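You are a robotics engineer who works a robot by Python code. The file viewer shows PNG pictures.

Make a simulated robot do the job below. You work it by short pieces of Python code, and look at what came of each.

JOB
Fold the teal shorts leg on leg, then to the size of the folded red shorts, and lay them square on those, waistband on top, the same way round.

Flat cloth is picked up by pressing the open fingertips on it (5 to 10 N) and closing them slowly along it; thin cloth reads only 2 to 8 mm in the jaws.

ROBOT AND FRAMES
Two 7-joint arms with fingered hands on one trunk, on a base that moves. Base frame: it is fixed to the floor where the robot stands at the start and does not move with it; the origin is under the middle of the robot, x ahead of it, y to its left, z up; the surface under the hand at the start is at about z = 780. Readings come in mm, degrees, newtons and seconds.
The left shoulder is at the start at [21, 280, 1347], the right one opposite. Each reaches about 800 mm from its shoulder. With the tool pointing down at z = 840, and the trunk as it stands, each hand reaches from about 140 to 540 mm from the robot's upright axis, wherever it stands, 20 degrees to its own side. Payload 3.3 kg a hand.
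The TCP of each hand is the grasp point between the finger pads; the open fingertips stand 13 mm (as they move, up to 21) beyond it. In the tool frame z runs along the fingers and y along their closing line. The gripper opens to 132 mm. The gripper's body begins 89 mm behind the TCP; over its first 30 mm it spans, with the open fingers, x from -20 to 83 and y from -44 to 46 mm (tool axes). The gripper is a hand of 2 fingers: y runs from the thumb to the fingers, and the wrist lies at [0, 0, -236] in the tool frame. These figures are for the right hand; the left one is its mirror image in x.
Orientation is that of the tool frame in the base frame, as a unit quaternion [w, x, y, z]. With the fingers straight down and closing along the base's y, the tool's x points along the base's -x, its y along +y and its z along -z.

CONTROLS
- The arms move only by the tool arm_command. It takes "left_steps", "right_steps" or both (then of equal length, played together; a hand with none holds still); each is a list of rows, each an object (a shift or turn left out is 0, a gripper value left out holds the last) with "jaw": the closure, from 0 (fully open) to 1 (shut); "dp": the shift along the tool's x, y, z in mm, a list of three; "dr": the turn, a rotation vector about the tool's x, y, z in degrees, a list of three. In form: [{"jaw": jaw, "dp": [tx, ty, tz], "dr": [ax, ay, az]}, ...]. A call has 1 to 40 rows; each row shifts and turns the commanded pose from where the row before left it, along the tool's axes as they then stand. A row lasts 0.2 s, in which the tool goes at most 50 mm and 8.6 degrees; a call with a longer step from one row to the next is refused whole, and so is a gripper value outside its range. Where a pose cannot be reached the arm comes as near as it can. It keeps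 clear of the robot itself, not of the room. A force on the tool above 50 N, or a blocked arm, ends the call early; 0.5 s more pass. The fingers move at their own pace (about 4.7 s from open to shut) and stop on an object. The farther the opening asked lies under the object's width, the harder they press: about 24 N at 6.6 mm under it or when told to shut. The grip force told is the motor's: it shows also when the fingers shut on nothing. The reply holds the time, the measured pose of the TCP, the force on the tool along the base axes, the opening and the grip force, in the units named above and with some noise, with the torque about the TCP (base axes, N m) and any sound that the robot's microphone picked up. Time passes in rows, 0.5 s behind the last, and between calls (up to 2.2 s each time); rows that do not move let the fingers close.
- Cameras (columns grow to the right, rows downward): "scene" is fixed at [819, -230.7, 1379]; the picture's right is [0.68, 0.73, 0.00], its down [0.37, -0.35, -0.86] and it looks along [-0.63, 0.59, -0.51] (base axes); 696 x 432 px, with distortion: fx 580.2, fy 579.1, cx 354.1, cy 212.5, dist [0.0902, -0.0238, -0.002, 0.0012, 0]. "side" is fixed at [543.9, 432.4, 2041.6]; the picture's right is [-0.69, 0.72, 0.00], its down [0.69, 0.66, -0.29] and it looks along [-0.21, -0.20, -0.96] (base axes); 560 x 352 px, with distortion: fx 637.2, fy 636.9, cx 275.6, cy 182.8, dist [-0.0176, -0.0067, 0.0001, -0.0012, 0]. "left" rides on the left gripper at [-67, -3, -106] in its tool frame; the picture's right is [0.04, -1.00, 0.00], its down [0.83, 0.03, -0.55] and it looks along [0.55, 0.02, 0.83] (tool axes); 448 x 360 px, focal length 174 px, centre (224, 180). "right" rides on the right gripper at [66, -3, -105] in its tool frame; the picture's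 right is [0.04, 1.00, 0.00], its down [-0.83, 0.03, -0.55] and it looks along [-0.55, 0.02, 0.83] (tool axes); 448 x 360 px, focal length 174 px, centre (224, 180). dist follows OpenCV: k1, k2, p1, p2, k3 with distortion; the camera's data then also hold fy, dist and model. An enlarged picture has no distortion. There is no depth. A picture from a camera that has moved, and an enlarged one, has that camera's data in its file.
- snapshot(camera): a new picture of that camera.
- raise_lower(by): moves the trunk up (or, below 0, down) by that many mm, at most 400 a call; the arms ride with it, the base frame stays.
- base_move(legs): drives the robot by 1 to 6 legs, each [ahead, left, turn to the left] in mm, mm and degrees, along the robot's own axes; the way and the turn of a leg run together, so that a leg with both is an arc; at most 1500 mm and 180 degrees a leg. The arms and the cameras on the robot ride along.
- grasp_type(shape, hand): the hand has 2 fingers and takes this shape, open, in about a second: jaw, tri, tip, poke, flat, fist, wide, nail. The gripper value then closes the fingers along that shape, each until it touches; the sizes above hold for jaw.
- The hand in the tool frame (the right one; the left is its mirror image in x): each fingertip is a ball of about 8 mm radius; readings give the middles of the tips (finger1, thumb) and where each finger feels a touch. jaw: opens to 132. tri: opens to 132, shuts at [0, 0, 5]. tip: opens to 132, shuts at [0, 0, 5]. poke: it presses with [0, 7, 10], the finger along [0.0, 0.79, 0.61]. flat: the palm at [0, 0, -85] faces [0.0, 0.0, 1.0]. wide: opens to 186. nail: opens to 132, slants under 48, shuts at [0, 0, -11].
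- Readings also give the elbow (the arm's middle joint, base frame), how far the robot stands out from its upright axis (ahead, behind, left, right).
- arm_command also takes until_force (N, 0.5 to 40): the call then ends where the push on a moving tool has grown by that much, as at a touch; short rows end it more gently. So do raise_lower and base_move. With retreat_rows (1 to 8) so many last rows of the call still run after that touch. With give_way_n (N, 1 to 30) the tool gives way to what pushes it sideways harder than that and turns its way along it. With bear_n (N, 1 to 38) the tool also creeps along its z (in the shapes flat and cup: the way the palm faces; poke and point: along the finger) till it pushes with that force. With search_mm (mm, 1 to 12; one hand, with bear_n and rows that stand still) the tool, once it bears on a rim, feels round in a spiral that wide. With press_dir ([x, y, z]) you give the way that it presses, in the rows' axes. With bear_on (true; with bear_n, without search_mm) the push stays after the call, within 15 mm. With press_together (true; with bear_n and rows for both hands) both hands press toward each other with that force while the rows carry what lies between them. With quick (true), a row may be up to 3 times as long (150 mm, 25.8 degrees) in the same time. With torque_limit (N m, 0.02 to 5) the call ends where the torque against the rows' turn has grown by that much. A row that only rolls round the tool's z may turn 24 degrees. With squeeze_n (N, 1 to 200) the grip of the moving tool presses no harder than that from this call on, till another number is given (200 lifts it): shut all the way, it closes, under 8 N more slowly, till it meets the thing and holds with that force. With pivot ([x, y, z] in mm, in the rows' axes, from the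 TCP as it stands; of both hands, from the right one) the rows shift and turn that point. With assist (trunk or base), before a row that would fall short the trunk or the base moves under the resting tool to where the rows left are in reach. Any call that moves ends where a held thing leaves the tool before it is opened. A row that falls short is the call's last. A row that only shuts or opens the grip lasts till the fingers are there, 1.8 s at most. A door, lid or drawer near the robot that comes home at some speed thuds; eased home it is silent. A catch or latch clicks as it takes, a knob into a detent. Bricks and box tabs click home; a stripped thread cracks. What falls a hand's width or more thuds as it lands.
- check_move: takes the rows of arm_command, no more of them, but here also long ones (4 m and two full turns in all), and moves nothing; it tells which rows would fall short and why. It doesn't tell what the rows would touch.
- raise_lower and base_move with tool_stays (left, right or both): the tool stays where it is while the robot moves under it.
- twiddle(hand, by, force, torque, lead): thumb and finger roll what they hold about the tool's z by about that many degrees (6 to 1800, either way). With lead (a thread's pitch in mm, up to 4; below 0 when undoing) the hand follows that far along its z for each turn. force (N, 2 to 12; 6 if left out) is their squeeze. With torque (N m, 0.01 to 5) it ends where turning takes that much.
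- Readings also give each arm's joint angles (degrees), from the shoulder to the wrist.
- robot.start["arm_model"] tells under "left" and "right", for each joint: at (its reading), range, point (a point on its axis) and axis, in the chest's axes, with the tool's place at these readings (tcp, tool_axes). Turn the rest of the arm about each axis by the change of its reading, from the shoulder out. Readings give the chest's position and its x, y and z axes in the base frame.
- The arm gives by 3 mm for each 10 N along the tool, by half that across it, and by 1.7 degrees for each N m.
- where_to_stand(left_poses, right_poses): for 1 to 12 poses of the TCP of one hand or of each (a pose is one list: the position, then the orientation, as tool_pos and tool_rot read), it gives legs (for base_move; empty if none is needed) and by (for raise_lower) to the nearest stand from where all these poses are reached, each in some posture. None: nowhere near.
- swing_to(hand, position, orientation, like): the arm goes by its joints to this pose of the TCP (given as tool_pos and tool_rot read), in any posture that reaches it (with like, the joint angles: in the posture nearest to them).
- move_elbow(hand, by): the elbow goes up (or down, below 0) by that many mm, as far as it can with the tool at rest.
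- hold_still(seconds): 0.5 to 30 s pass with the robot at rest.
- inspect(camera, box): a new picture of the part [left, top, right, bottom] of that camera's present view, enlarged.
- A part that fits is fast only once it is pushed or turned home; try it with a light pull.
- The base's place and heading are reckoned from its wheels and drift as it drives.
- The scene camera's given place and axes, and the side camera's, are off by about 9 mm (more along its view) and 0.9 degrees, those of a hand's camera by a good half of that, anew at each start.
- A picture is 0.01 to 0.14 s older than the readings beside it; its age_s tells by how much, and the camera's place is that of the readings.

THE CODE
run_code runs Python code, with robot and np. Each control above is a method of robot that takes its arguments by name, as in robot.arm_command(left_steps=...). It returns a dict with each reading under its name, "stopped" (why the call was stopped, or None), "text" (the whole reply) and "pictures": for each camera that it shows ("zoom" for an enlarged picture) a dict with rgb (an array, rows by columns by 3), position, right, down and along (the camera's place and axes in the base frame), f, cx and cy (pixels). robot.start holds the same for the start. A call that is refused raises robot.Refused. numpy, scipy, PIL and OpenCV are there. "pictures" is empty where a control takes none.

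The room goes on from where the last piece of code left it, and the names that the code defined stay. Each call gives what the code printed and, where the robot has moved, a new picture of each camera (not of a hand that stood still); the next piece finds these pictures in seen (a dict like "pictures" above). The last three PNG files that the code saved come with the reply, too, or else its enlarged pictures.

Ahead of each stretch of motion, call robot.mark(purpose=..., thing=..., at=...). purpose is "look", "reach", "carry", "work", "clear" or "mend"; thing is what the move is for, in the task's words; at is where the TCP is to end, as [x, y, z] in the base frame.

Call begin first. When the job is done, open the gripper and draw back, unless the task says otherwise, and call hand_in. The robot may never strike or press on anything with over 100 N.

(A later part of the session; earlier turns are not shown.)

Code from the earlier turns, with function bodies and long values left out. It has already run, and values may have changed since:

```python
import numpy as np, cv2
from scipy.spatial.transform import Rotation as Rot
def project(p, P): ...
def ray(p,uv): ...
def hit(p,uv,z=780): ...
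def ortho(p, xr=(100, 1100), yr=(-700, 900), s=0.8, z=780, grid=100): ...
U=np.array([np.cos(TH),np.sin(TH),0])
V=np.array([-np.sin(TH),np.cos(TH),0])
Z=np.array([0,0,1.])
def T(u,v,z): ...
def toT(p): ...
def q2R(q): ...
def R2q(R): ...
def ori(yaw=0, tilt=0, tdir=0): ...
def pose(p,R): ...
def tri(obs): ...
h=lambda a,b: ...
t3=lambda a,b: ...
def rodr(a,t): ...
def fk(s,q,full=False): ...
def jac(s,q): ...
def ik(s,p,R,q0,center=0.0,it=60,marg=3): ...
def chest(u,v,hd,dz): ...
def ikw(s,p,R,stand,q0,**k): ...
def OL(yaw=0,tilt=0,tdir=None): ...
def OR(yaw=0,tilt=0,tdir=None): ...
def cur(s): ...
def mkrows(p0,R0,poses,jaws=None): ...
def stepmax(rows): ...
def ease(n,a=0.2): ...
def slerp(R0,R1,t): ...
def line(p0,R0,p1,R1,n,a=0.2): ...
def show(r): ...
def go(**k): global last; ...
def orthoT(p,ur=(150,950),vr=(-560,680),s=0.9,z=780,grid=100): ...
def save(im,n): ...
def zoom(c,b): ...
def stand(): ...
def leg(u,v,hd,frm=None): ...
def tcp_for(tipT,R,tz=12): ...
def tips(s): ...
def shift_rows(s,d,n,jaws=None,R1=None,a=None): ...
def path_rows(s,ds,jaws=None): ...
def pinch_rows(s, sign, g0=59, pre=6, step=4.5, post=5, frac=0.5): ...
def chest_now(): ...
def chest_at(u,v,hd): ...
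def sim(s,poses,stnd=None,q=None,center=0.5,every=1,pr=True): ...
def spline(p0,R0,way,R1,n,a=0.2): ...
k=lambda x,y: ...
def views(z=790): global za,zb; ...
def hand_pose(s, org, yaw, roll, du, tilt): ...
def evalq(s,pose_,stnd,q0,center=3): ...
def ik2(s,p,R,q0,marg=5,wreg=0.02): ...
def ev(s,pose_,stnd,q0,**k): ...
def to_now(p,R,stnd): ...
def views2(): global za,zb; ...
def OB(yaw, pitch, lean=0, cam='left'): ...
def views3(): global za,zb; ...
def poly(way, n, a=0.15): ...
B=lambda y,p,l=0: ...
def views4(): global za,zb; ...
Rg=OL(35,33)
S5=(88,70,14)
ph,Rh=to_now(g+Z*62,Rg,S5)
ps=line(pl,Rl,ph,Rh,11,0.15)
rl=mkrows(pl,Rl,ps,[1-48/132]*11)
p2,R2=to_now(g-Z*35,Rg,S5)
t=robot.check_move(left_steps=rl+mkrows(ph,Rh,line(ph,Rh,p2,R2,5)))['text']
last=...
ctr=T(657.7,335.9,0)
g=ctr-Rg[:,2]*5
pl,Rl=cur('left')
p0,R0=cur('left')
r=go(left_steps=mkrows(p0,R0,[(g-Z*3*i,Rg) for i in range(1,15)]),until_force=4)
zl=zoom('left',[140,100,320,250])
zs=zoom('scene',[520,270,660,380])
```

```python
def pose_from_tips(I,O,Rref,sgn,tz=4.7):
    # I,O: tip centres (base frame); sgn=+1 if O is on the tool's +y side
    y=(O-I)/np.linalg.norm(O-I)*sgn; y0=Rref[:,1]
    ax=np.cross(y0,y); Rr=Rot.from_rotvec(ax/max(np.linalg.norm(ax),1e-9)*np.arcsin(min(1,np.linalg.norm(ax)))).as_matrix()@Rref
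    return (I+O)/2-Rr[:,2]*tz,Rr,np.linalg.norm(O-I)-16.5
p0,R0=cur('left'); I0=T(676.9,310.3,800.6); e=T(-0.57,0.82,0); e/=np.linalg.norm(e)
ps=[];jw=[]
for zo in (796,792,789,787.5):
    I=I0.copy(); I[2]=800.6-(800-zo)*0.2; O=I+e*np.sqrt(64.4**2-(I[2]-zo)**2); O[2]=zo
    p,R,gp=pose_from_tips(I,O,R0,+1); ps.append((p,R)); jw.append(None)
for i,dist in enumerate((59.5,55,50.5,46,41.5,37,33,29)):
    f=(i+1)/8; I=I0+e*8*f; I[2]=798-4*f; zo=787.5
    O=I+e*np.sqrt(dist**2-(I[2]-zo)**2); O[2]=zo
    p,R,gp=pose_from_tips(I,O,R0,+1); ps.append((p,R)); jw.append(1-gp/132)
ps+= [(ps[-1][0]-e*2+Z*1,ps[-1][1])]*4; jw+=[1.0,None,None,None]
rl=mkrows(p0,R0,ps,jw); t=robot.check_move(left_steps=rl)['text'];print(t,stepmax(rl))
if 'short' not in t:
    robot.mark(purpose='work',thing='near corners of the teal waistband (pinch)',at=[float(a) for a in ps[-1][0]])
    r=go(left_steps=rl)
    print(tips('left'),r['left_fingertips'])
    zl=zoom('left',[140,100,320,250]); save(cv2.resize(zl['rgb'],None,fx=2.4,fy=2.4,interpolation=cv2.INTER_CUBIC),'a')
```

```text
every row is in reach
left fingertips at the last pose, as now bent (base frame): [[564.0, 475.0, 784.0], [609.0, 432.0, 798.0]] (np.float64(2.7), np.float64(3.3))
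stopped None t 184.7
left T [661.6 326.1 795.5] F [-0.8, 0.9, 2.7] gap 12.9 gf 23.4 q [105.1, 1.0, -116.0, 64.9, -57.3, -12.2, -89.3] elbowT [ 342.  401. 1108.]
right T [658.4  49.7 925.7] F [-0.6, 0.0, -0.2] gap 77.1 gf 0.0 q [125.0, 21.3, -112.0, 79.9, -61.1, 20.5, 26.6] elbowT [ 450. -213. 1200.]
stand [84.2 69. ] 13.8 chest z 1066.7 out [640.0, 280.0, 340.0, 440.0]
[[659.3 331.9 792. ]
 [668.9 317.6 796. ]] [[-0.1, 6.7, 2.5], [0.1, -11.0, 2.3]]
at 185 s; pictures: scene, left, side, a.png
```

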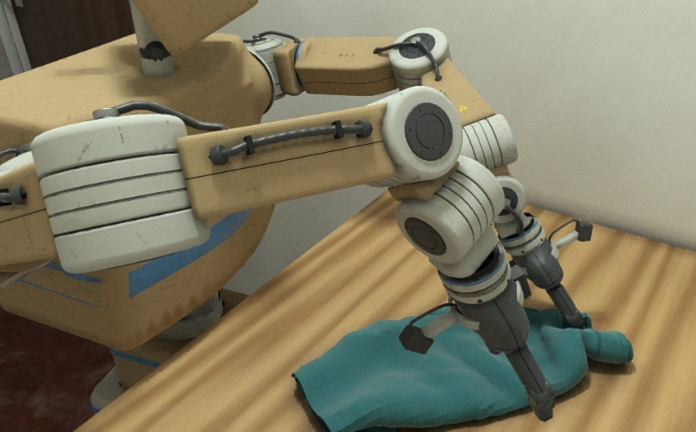

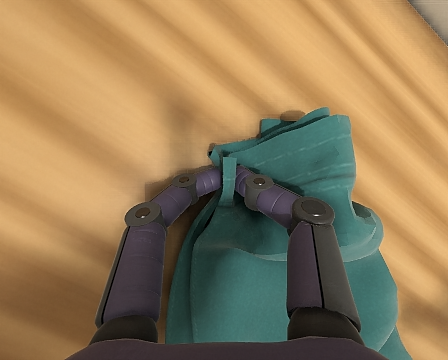

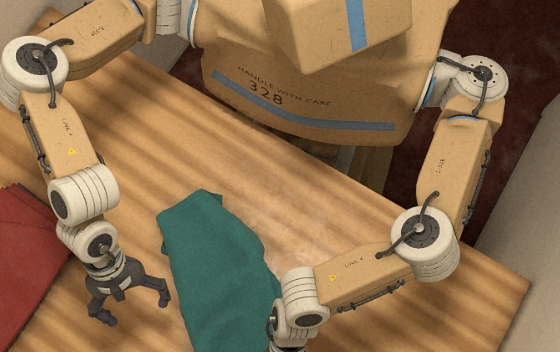

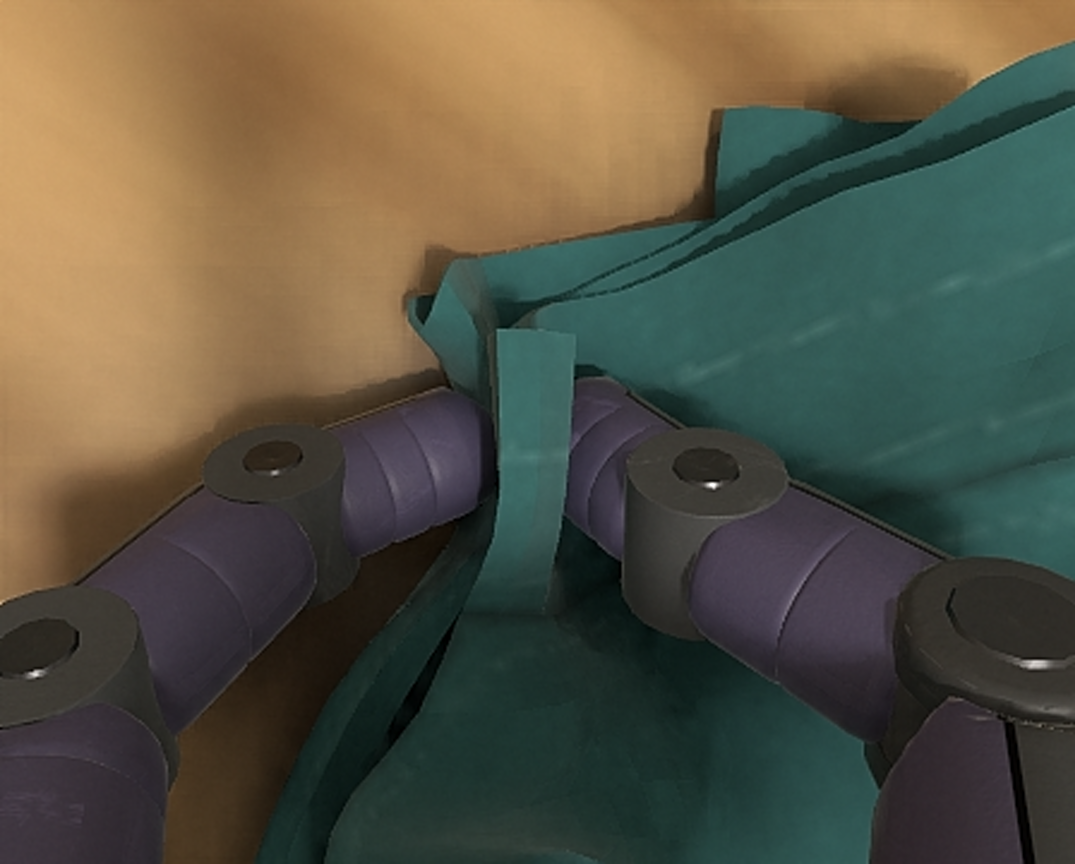

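```python
import inspect as _i
print(cur('left'), cur('right'))
print(stand())
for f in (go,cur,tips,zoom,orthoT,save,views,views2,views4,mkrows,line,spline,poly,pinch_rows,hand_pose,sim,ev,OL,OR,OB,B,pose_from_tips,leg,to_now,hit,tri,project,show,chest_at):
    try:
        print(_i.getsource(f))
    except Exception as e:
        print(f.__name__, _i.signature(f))
```

```text
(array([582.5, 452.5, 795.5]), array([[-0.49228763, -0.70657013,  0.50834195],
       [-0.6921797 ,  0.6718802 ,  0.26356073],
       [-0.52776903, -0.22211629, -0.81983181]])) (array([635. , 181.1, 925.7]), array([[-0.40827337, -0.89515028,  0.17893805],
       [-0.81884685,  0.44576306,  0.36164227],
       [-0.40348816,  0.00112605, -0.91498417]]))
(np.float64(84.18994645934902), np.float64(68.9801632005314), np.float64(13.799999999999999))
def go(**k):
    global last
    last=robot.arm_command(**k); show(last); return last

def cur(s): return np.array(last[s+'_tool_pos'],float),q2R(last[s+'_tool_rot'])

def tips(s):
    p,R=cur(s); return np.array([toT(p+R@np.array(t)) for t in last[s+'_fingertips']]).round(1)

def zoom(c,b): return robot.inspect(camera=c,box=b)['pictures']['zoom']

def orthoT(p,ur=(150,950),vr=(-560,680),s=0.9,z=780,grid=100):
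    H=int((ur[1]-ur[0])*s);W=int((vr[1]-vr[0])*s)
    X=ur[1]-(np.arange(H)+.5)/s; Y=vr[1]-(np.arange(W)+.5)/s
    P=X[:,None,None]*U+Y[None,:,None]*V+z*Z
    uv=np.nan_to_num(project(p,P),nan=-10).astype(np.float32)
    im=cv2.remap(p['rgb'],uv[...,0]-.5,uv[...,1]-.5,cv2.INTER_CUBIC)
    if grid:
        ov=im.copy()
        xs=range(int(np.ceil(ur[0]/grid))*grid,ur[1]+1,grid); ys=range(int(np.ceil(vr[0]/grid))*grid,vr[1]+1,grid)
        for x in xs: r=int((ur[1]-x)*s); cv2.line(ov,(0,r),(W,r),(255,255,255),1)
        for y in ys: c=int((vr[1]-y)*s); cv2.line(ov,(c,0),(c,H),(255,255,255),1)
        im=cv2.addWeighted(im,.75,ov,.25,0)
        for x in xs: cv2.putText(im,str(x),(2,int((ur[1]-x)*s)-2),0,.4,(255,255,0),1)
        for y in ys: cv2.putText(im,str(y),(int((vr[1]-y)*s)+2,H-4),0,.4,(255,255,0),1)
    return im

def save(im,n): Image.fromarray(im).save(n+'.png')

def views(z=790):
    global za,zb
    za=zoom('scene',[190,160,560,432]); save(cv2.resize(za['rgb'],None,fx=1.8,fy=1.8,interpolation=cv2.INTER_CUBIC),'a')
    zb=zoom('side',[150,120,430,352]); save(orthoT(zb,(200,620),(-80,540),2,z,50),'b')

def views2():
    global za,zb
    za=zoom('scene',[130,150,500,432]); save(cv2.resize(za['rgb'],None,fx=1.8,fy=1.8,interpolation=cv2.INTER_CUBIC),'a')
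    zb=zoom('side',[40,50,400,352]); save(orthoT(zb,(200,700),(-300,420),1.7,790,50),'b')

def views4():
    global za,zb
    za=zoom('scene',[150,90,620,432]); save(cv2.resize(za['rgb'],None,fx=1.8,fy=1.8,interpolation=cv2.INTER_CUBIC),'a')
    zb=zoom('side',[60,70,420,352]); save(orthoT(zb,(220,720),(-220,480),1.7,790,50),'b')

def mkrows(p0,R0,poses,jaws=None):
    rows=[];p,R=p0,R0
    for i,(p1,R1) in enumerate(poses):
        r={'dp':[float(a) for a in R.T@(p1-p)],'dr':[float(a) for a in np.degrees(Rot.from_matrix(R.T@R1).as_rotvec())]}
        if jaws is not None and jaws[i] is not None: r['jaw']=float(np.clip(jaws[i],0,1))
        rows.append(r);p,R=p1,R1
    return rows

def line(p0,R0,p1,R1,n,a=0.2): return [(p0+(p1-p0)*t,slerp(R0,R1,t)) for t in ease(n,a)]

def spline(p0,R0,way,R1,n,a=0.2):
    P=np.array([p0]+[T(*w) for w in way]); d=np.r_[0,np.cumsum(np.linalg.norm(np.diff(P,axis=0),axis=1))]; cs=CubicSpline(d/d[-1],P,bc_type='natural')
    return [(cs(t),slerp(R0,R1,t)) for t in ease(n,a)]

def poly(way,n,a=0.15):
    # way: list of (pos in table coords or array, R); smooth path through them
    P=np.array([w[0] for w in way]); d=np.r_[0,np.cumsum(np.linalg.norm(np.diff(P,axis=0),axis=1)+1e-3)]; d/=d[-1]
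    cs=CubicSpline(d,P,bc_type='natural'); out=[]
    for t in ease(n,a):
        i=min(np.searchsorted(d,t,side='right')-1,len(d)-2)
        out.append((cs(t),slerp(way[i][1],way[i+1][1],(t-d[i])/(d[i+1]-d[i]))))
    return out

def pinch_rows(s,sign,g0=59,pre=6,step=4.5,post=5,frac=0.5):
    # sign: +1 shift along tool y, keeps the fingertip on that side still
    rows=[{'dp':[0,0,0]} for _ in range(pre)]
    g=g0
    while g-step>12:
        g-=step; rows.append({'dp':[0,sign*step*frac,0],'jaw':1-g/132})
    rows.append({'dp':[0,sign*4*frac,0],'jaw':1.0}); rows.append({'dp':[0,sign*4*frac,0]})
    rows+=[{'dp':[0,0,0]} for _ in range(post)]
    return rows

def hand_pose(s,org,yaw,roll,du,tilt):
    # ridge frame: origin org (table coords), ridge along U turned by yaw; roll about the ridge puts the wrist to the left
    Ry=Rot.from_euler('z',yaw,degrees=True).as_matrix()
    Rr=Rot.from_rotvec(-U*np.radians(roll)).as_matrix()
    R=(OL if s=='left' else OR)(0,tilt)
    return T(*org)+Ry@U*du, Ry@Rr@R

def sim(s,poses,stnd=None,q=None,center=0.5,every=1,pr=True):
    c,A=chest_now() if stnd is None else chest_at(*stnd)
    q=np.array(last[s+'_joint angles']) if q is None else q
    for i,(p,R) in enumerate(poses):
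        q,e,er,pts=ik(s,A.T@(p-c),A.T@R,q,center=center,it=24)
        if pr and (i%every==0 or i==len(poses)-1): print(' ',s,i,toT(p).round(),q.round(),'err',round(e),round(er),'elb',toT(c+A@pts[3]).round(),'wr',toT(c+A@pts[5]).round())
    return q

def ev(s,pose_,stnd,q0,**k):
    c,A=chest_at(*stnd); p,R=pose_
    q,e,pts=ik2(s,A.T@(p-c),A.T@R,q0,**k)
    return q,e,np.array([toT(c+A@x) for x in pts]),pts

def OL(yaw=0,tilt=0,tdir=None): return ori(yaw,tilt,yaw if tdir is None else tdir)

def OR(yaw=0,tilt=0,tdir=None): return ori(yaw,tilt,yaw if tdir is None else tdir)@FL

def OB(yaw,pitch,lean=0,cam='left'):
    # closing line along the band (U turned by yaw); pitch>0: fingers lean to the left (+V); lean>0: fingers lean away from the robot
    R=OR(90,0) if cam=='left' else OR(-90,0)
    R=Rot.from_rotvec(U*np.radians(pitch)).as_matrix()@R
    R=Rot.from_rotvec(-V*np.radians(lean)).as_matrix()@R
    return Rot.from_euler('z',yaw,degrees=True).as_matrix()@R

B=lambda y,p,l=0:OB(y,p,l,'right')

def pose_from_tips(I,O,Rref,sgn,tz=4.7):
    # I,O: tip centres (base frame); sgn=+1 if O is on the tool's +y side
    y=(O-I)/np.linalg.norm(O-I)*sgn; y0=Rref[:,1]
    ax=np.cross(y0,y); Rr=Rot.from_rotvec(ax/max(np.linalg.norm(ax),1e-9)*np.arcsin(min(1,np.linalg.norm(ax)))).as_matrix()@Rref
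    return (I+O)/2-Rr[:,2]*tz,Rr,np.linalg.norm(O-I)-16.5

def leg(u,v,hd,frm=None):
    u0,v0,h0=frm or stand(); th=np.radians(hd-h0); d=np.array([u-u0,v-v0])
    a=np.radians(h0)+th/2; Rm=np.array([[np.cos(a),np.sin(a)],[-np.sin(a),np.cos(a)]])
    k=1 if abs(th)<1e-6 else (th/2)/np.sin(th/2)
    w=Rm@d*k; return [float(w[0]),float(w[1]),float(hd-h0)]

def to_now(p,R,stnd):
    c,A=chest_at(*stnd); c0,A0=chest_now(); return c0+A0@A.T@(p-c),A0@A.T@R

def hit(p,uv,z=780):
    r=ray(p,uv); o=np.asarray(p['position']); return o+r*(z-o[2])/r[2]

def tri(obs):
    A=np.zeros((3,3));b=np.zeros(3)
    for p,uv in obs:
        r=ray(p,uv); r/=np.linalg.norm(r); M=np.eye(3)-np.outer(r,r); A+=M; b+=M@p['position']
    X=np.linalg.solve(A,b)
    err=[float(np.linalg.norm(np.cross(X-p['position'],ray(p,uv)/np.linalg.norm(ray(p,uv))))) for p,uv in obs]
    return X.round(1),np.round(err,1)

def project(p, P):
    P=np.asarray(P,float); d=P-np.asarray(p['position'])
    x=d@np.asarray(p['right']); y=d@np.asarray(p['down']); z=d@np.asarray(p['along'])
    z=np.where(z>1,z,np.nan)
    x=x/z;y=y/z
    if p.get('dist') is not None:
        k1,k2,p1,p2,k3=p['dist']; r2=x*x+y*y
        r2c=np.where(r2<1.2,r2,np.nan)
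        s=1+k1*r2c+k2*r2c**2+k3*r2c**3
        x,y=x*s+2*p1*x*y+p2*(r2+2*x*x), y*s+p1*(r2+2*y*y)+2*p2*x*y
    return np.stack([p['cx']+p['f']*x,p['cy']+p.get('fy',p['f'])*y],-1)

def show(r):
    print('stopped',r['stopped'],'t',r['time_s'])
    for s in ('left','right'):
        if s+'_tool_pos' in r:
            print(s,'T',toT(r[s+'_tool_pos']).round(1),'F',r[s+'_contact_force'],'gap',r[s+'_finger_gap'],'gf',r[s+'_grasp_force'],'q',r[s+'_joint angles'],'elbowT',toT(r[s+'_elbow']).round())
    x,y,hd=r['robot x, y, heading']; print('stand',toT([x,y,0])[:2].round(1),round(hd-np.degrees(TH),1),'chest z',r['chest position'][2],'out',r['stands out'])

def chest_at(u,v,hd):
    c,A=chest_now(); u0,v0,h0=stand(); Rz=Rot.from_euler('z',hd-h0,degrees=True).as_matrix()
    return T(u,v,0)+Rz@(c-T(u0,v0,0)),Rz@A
at 185 s; pictures: none, as the robot has not moved
```

```python
za=zoom('scene',[130,60,620,432]); save(cv2.resize(za['rgb'],None,fx=1.8,fy=1.8,interpolation=cv2.INTER_CUBIC),'a')
zb=zoom('side',[40,20,420,352]); save(orthoT(zb,(300,920),(-450,520),1.2,790,50),'b')
zl=robot.snapshot(camera='left')['pictures']['left']; zr=robot.snapshot(camera='right')['pictures']['right']
save(cv2.resize(np.hstack([zl['rgb'],zr['rgb']]),None,fx=1.8,fy=1.8,interpolation=cv2.INTER_CUBIC),'c')
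print(tips('left'),tips('right'))
```

```text
[[659.3 331.9 792. ]
 [668.9 317.6 796. ]] [[625.   79.1 921.5]
 [695.4  23.4 921.3]]
at 185 s; pictures: a.png, b.png, c.png
```

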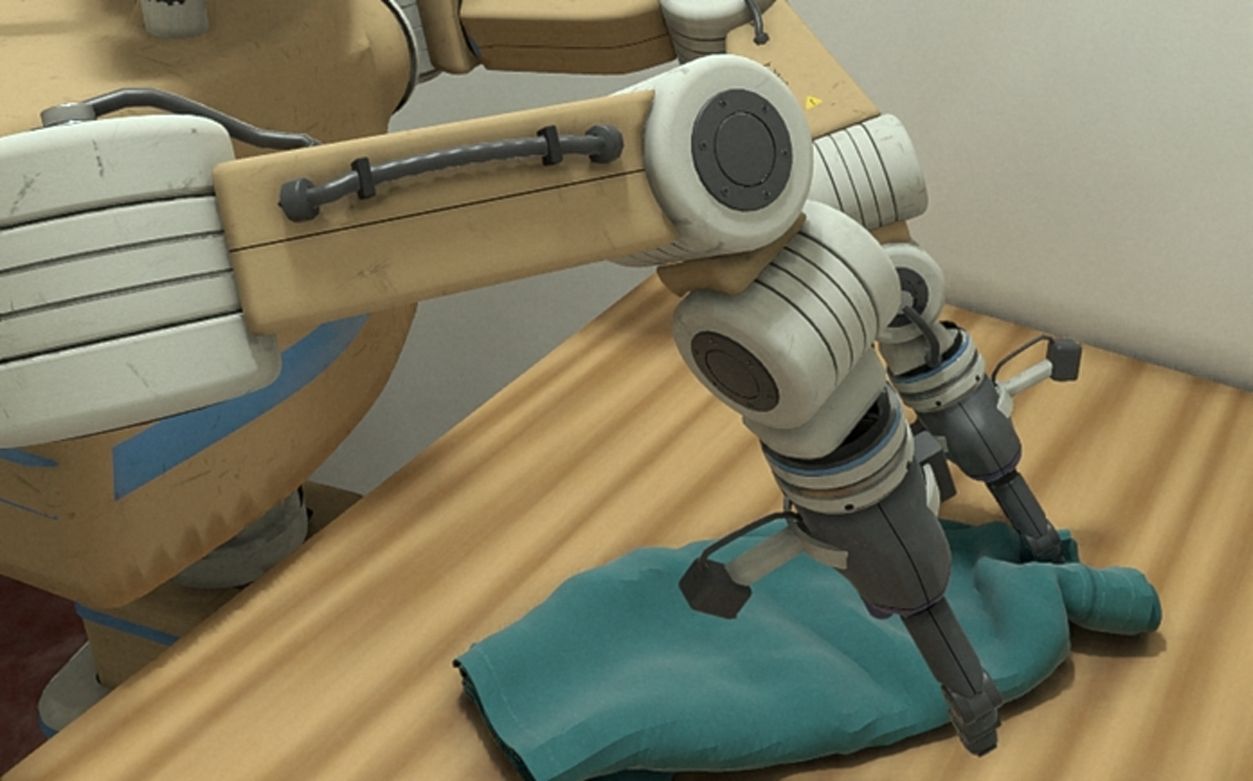

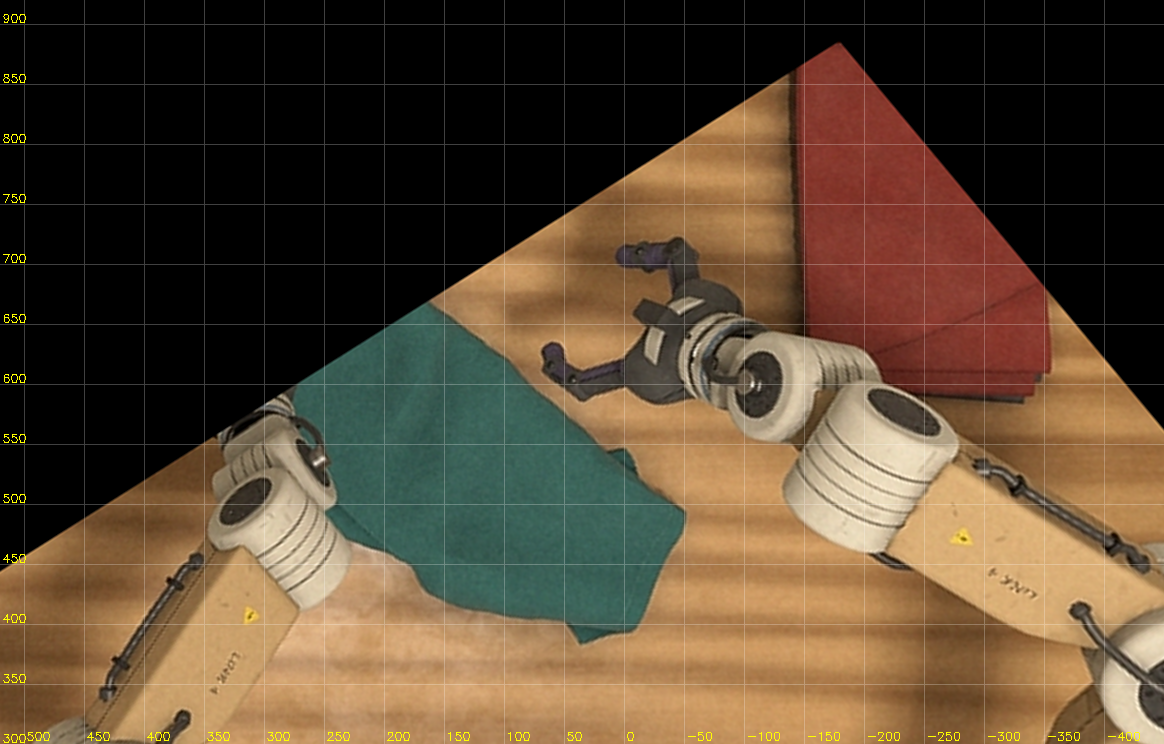

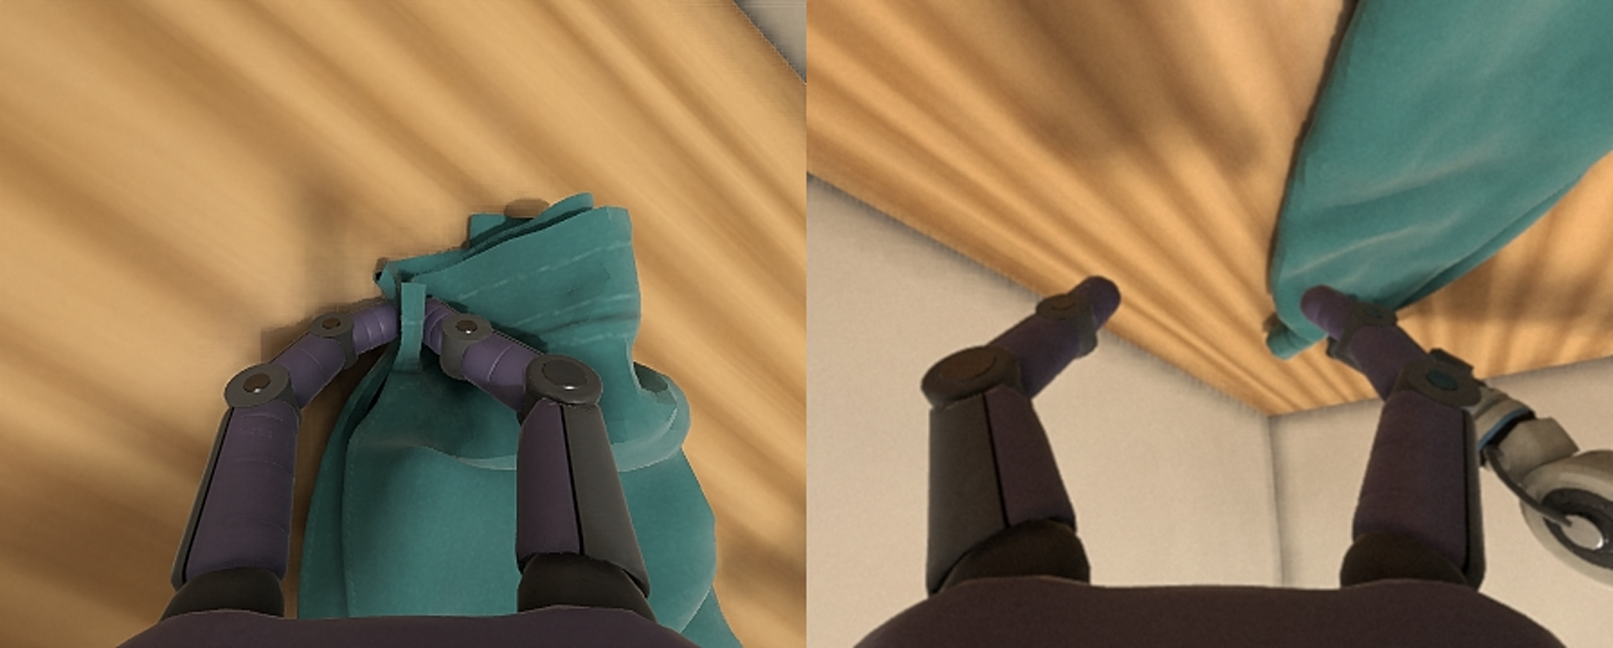

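```python
p0,R0=cur('left')
tgt=T(635,362,860)
robot.mark(purpose='mend',thing='waistband of the teal shorts',at=[float(x) for x in tgt])
R1=OL(35,33)
ps=spline(p0,R0,[(655,335,825),(635,362,860)],R1,8)
rows=mkrows(p0,R0,ps)
print(robot.check_move(left_steps=rows)['text'][:300])
go(left_steps=rows)
za=zoom('scene',[300,170,620,400]); save(cv2.resize(za['rgb'],None,fx=1.8,fy=1.8,interpolation=cv2.INTER_CUBIC),'a')
zl=robot.snapshot(camera='left')['pictures']['left']; zr=robot.snapshot(camera='right')['pictures']['right']
save(cv2.resize(np.hstack([zl['rgb'],zr['rgb']]),None,fx=1.8,fy=1.8,interpolation=cv2.INTER_CUBIC),'c')
print(tips('left'))
```

```text
every row is in reach
left fingertips at the last pose, as now bent (base frame): [[546.0, 487.0, 858.0], [559.0, 475.0, 857.0]]
stopped None t 187.0
left T [635.6 361.4 860.1] F [0.3, -1.0, -0.3] gap 9.3 gf 11.0 q [114.4, -2.6, -116.8, 62.1, -72.2, -3.0, -94.1] elbowT [ 334.  380. 1153.]
right T [658.5  49.5 925.6] F [-0.5, -0.1, -0.1] gap 77.1 gf 0.1 q [125.1, 21.3, -112.0, 80.0, -61.2, 20.5, 26.7] elbowT [ 450. -213. 1200.]
stand [84.2 69. ] 13.8 chest z 1066.7 out [620.0, 280.0, 340.0, 440.0]
[[633.  367.7 857.6]
 [644.7 353.6 856.4]]
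at 187 s; pictures: scene, left, side, a.png, c.png
```

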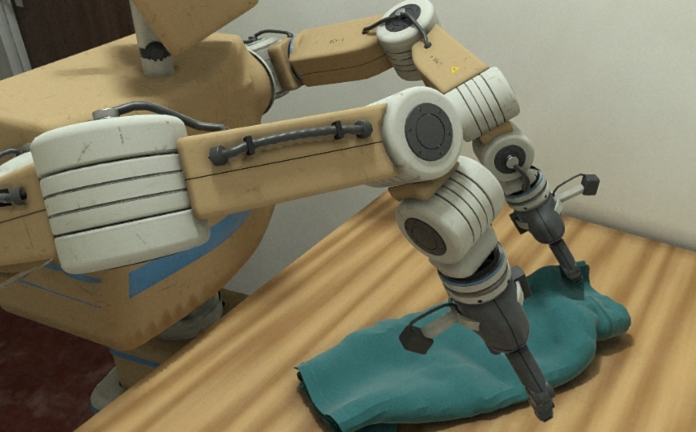

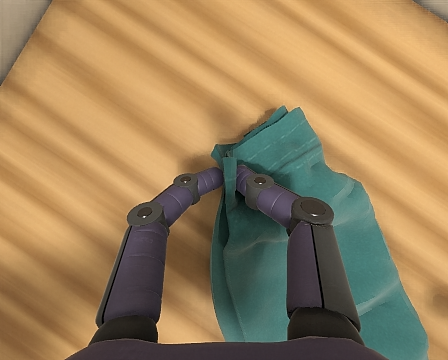

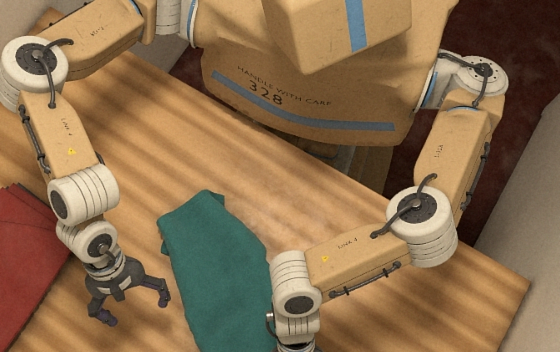

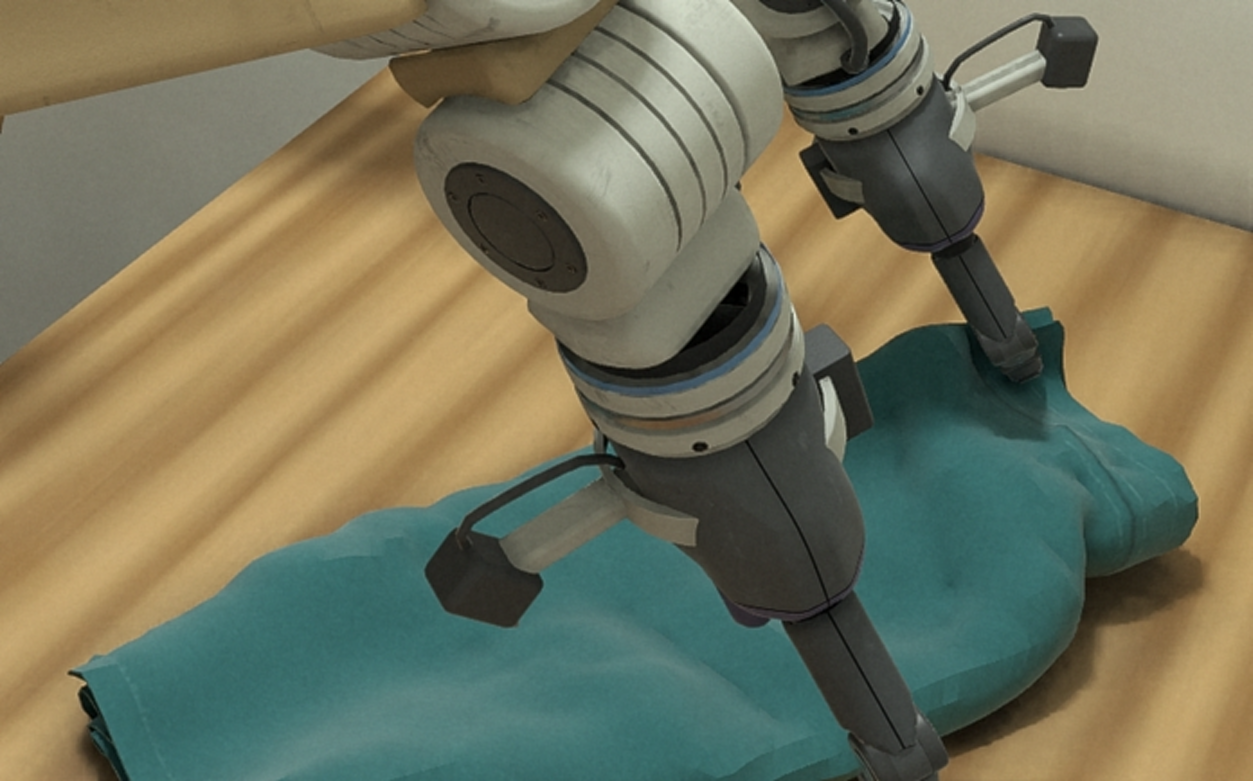

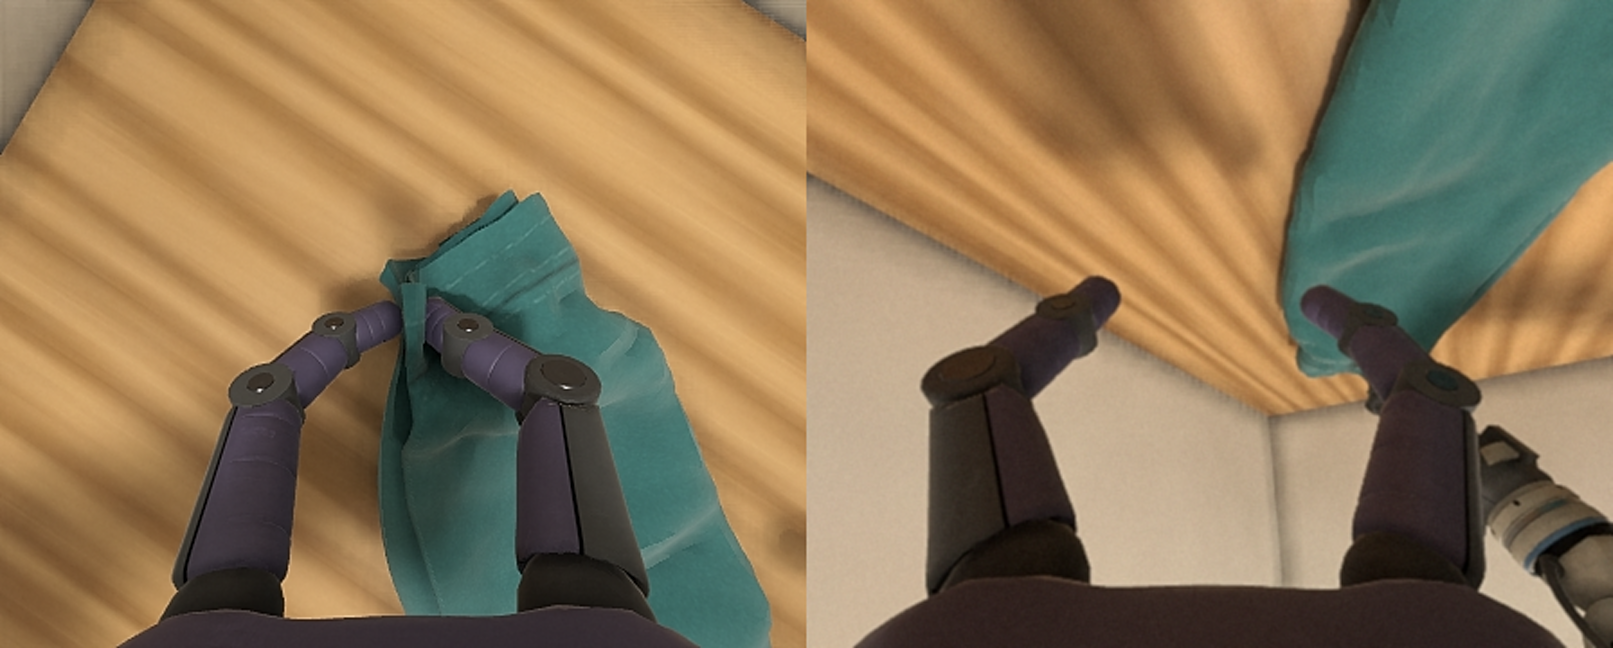

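```python
z1=zoom('left',[190,90,340,220]); save(z1['rgb'],'a'); print(z1['rgb'].shape)
z2=zoom('right',[240,120,400,250]); save(z2['rgb'],'b')
z3=zoom('scene',[520,230,660,360]); save(z3['rgb'],'c')
```

```text
(360, 448, 3)
at 187 s; pictures: a.png, b.png, c.png
```

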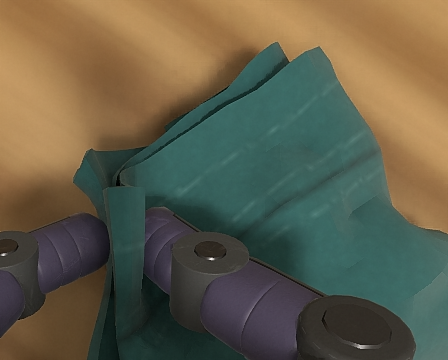

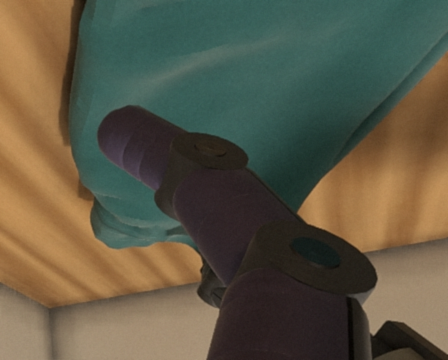

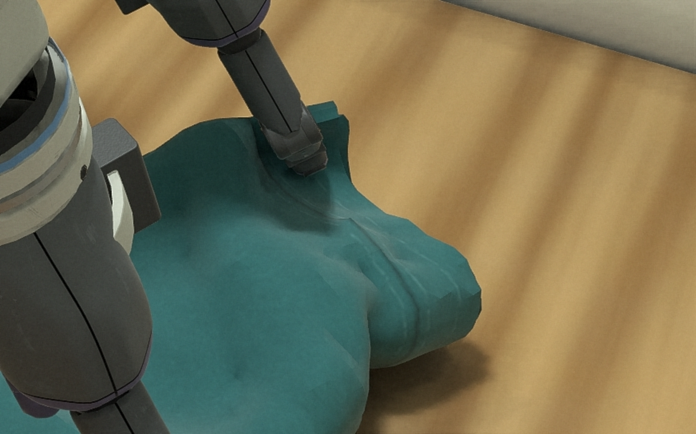

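```python
am=robot.start['arm_model']
for s in ('left','right'):
    print(s,[ (j['range']) for j in am[s]['joints']] if 'joints' in am[s] else am[s])
c,A=chest_now(); print(c,A)
def bw(psi):
    Rz=Rot.from_euler('z',psi,degrees=True).as_matrix(); return Rz@U,Rz@V
def rv(ax,deg): return Rot.from_rotvec(np.asarray(ax)*np.radians(deg)).as_matrix()
def LH(psi,phi,dl,t0=33):
    b,w=bw(psi); return rv(b,dl)@rv(w,-phi)@OL(psi+90,t0)
for a in [(-55,0,0),(-55,45,0),(-55,45,45)]:
    R=LH(*a); b,w=bw(a[0]); print(a,(R[:,2]@b).round(2),(R[:,2]@w).round(2),R[2,2].round(2))
```

```text
left {'at': [122.07, 56.06, -126.02, 126.04, -72.88, 8.62, -114.19], 'range': [[-66.0, 170.0], [-23.0, 147.0], [-147.0, 147.0], [2.0, 144.0], [-84.0, 84.0], [-115.0, 115.0], [-172.0, 172.0]], 'point': [[15.8, 211.3, 1.4], [15.8, 277.3, 1.5], [57.0, 349.7, 27.7], [178.2, 505.9, 84.9], [289.8, 348.6, 32.0], [300.2, 353.1, -37.9], [300.7, 353.3, -92.9]], 'axis': [[0.0, -1.0, -0.0022], [-0.5336, -0.0018, 0.8457], [-0.4722, -0.8289, -0.2997], [0.019, 0.3304, -0.9436], [-0.9003, -0.4048, -0.1598], [-0.41, 0.9121, -0.0009], [-0.0096, -0.0034, 0.9999]], 'slides': [False, False, False, False, False, False, False], 'tcp': [302.4, 353.9, -274.2], 'tool_axes': [[-1.0, -0.0002, -0.0096], [-0.0002, 1.0, 0.0034], [0.0096, 0.0034, -0.9999]]}
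right {'at': [121.93, -14.93, -89.35, 86.39, -83.73, 30.94, 103.23], 'range': [[-66.0, 170.0], [-23.0, 147.0], [-147.0, 147.0], [2.0, 144.0], [-84.0, 84.0], [-115.0, 115.0], [-172.0, 172.0]], 'point': [[15.8, -217.1, 0.5], [15.8, -283.1, 0.3], [87.3, -260.7, 45.3], [247.7, -181.1, 146.5], [237.2, 18.7, 142.9], [273.1, 27.1, 82.5], [273.5, 27.3, 27.5]], 'axis': [[0.0, -1.0, -0.0022], [0.5316, 0.0018, -0.847], [0.8184, 0.2565, 0.5142], [-0.5291, -0.0128, 0.8485], [0.8309, 0.1951, 0.521], [-0.229, 0.9734, 0.0006], [0.0077, 0.0025, -1.0]], 'slides': [False, False, False, False, False, False, False], 'tcp': [274.9, 27.7, -153.8], 'tool_axes': [[-1.0, -0.0001, -0.0077], [-0.0001, 1.0, 0.0025], [0.0077, 0.0025, -1.0]]}
[  92.4   95.1 1066.7] [[ 0.8996 -0.4304  0.0745]
 [ 0.429   0.9027  0.0347]
 [-0.0822  0.0007  0.9966]]
(-55, 0, 0) -0.0 0.54 -0.84
(-55, 45, 0) 0.59 0.54 -0.59
(-55, 45, 45) 0.59 0.8 -0.03
at 187 s; pictures: none, as the robot has not moved
```

```python
p0,R0=cur('left')
for phi,dl in [(30,20),(45,30),(60,35)]:
    print('phi,dl',phi,dl)
    ps=poly([(p0,R0),(T(560,280,1060),LH(-55,phi,dl))],10)
    q=sim('left',ps,every=9)
    ps=poly([(ps[-1][0],ps[-1][1]),(T(560,200,1285),LH(-55,phi,dl+10))],10)
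    q=sim('left',ps,q=q,every=9)
print(toT(last['chest position']))
```

```text
phi,dl 30 20
  left 0 [632. 357. 871.] [ 115.   -0. -115.   66.  -72.   -5.  -92.] err 0 0 elb [ 333.  387. 1159.] wr [ 520.  285. 1066.]
  left 9 [ 560.  280. 1060.] [138.  14. -99. 116. -78. -21. -51.] err 0 0 elb [ 255.  440. 1264.] wr [ 356.  258. 1177.]
  left 0 [ 560.  276. 1072.] [140.  13. -99. 115. -78. -20. -52.] err 0 0 elb [ 250.  435. 1270.] wr [ 355.  253. 1188.]
  left 9 [ 560.  200. 1285.] [161.  -5. -96.  71. -79.   1. -79.] err 0 0 elb [ 185.  325. 1330.] wr [ 342.  168. 1369.]
phi,dl 45 30
  left 0 [632. 357. 871.] [ 115.    1. -115.   68.  -71.   -6.  -91.] err 0 0 elb [ 332.  392. 1160.] wr [ 517.  287. 1065.]
  left 9 [ 560.  280. 1060.] [ 132.   21. -102.  130.  -75.  -49.  -45.] err 0 0 elb [ 262.  476. 1233.] wr [ 331.  291. 1117.]
  left 0 [ 560.  276. 1072.] [ 133.   20. -101.  129.  -75.  -47.  -45.] err 0 0 elb [ 259.  471. 1241.] wr [ 331.  286. 1127.]
  left 9 [ 560.  200. 1285.] [152.   9. -89.  98. -74. -24. -67.] err 0 0 elb [ 204.  402. 1315.] wr [ 325.  207. 1310.]
phi,dl 60 35
  left 0 [632. 357. 871.] [ 115.    2. -114.   70.  -71.   -7.  -91.] err 0 0 elb [ 331.  397. 1160.] wr [ 514.  289. 1065.]
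  left 9 [ 560.  280. 1060.] [ 102.   44.  -96.  134.   -6.  -64. -124.] err 0 0 elb [ 235.  579. 1093.] wr [ 329.  328. 1067.]
  left 0 [ 560.  276. 1072.] [ 105.   43.  -94.  134.  -17.  -64. -113.] err 0 0 elb [ 239.  574. 1110.] wr [ 329.  323. 1078.]
  left 9 [ 560.  200. 1285.] [137.  20. -79. 111. -64. -44. -76.] err 0 0 elb [ 240.  470. 1261.] wr [ 330.  248. 1264.]
[ 109.63526336   74.57800632 1066.7       ]
at 187 s; pictures: none, as the robot has not moved
```

```python
p0,R0=cur('left')
tgt=T(590,290,1050)
robot.mark(purpose='mend',thing='waistband of the teal shorts',at=[float(x) for x in tgt])
ps=poly([(p0,R0),(tgt,LH(-55,42,25))],12)
rows=mkrows(p0,R0,ps)
print(robot.check_move(left_steps=rows)['text'][:300])
go(left_steps=rows)
def camviews(box=[300,100,680,400]):
    global za,zl,zr
    za=zoom('scene',box); save(cv2.resize(za['rgb'],None,fx=1.6,fy=1.6,interpolation=cv2.INTER_CUBIC),'a')
    zl=robot.snapshot(camera='left')['pictures']['left']; zr=robot.snapshot(camera='right')['pictures']['right']
    save(cv2.resize(np.hstack([zl['rgb'],zr['rgb']]),None,fx=1.8,fy=1.8,interpolation=cv2.INTER_CUBIC),'c')
camviews()
print(tips('left'))
```

```text
every row is in reach
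left fingertips at the last pose, as now bent (base frame): [[520.0, 409.0, 1045.0], [527.0, 395.0, 1056.0]]
stopped None t 190.3
left T [ 589.8  291.1 1049.7] F [0.4, -0.3, -1.5] gap 8.4 gf 24.3 q [129.8, 22.4, -101.4, 120.5, -66.8, -40.9, -57.6] elbowT [ 261.  489. 1223.]
right T [658.3  50.1 925.7] F [-0.5, -0.1, -0.1] gap 77.1 gf 0.1 q [125.1, 21.2, -112.0, 79.8, -61.2, 20.6, 26.6] elbowT [ 450. -213. 1200.]
stand [84.2 69. ] 13.8 chest z 1066.3 out [590.0, 280.0, 420.0, 440.0]
[[ 591.5  295.9 1045.6]
 [ 596.6  282.3 1055.5]]
at 191 s; pictures: scene, left, side, a.png, c.png
```

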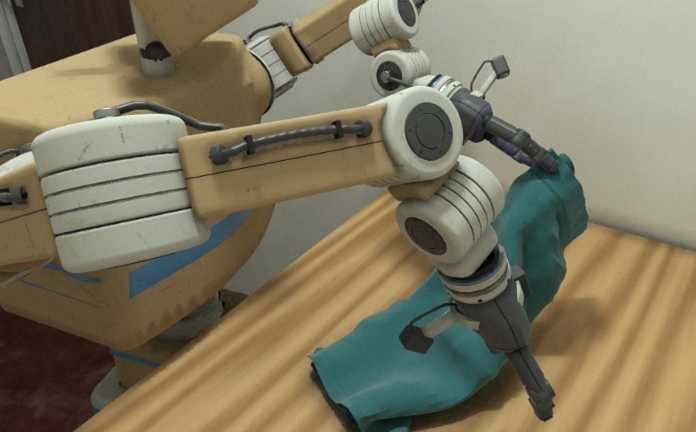

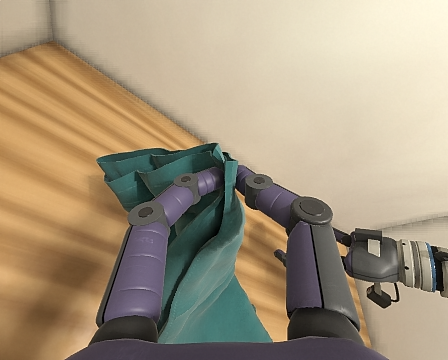

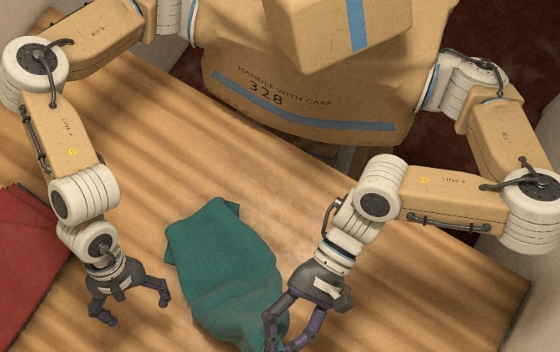

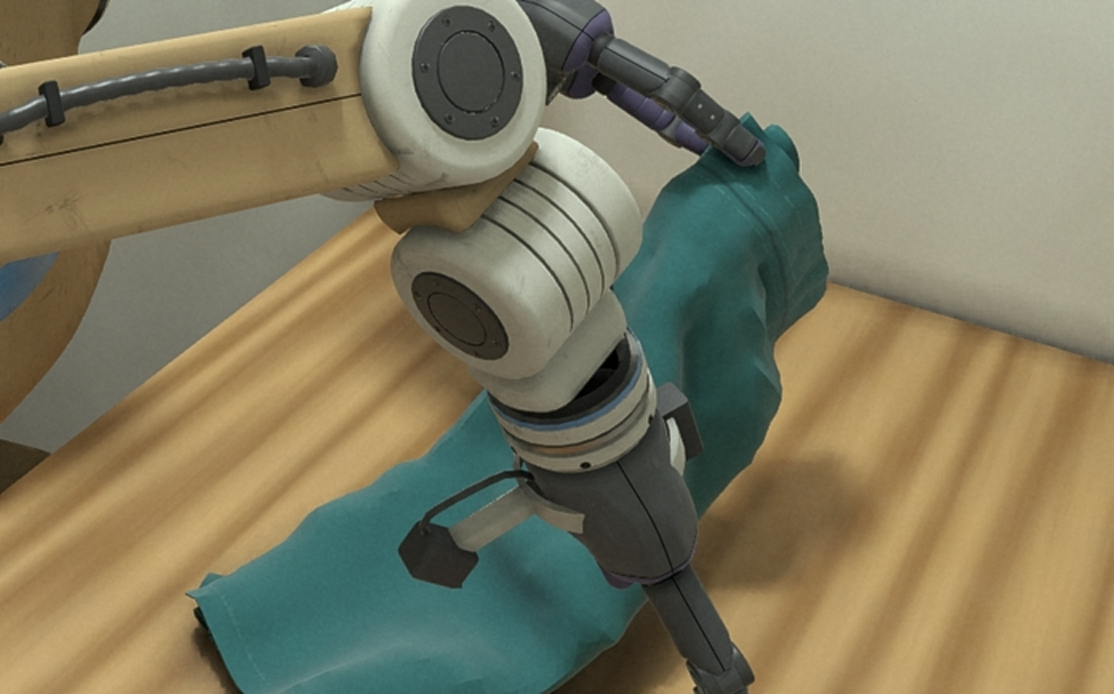

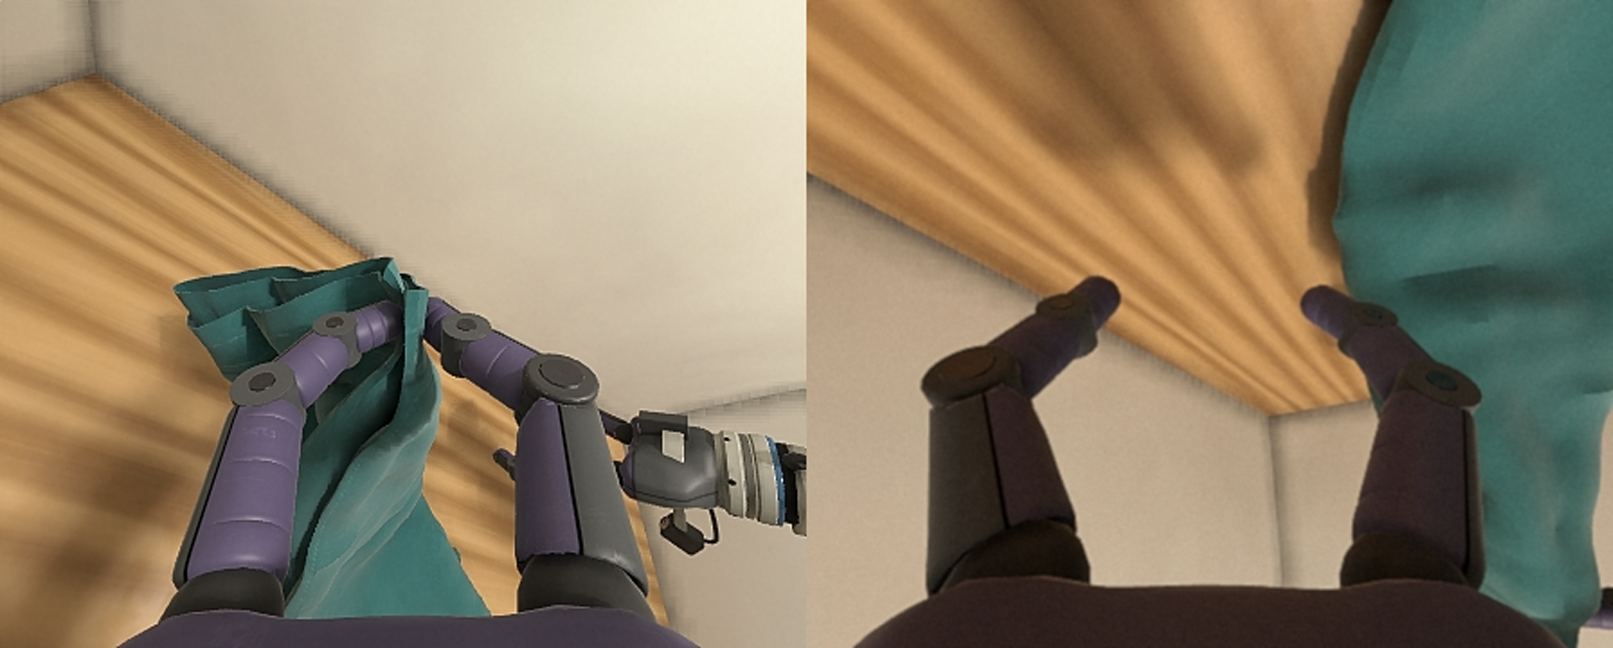

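```python
z1=zoom('left',[80,120,250,256]); save(cv2.resize(z1['rgb'],None,fx=2.4,fy=2.4,interpolation=cv2.INTER_CUBIC),'a')
z3=zoom('scene',[470,130,650,330]); save(cv2.resize(z3['rgb'],None,fx=2,fy=2,interpolation=cv2.INTER_CUBIC),'b'); print(z3['rgb'].shape)
z2=zoom('side',[150,190,370,352]); save(cv2.resize(z2['rgb'],None,fx=2,fy=2,interpolation=cv2.INTER_CUBIC),'c')
```

```text
(434, 696, 3)
at 191 s; pictures: a.png, b.png, c.png
```

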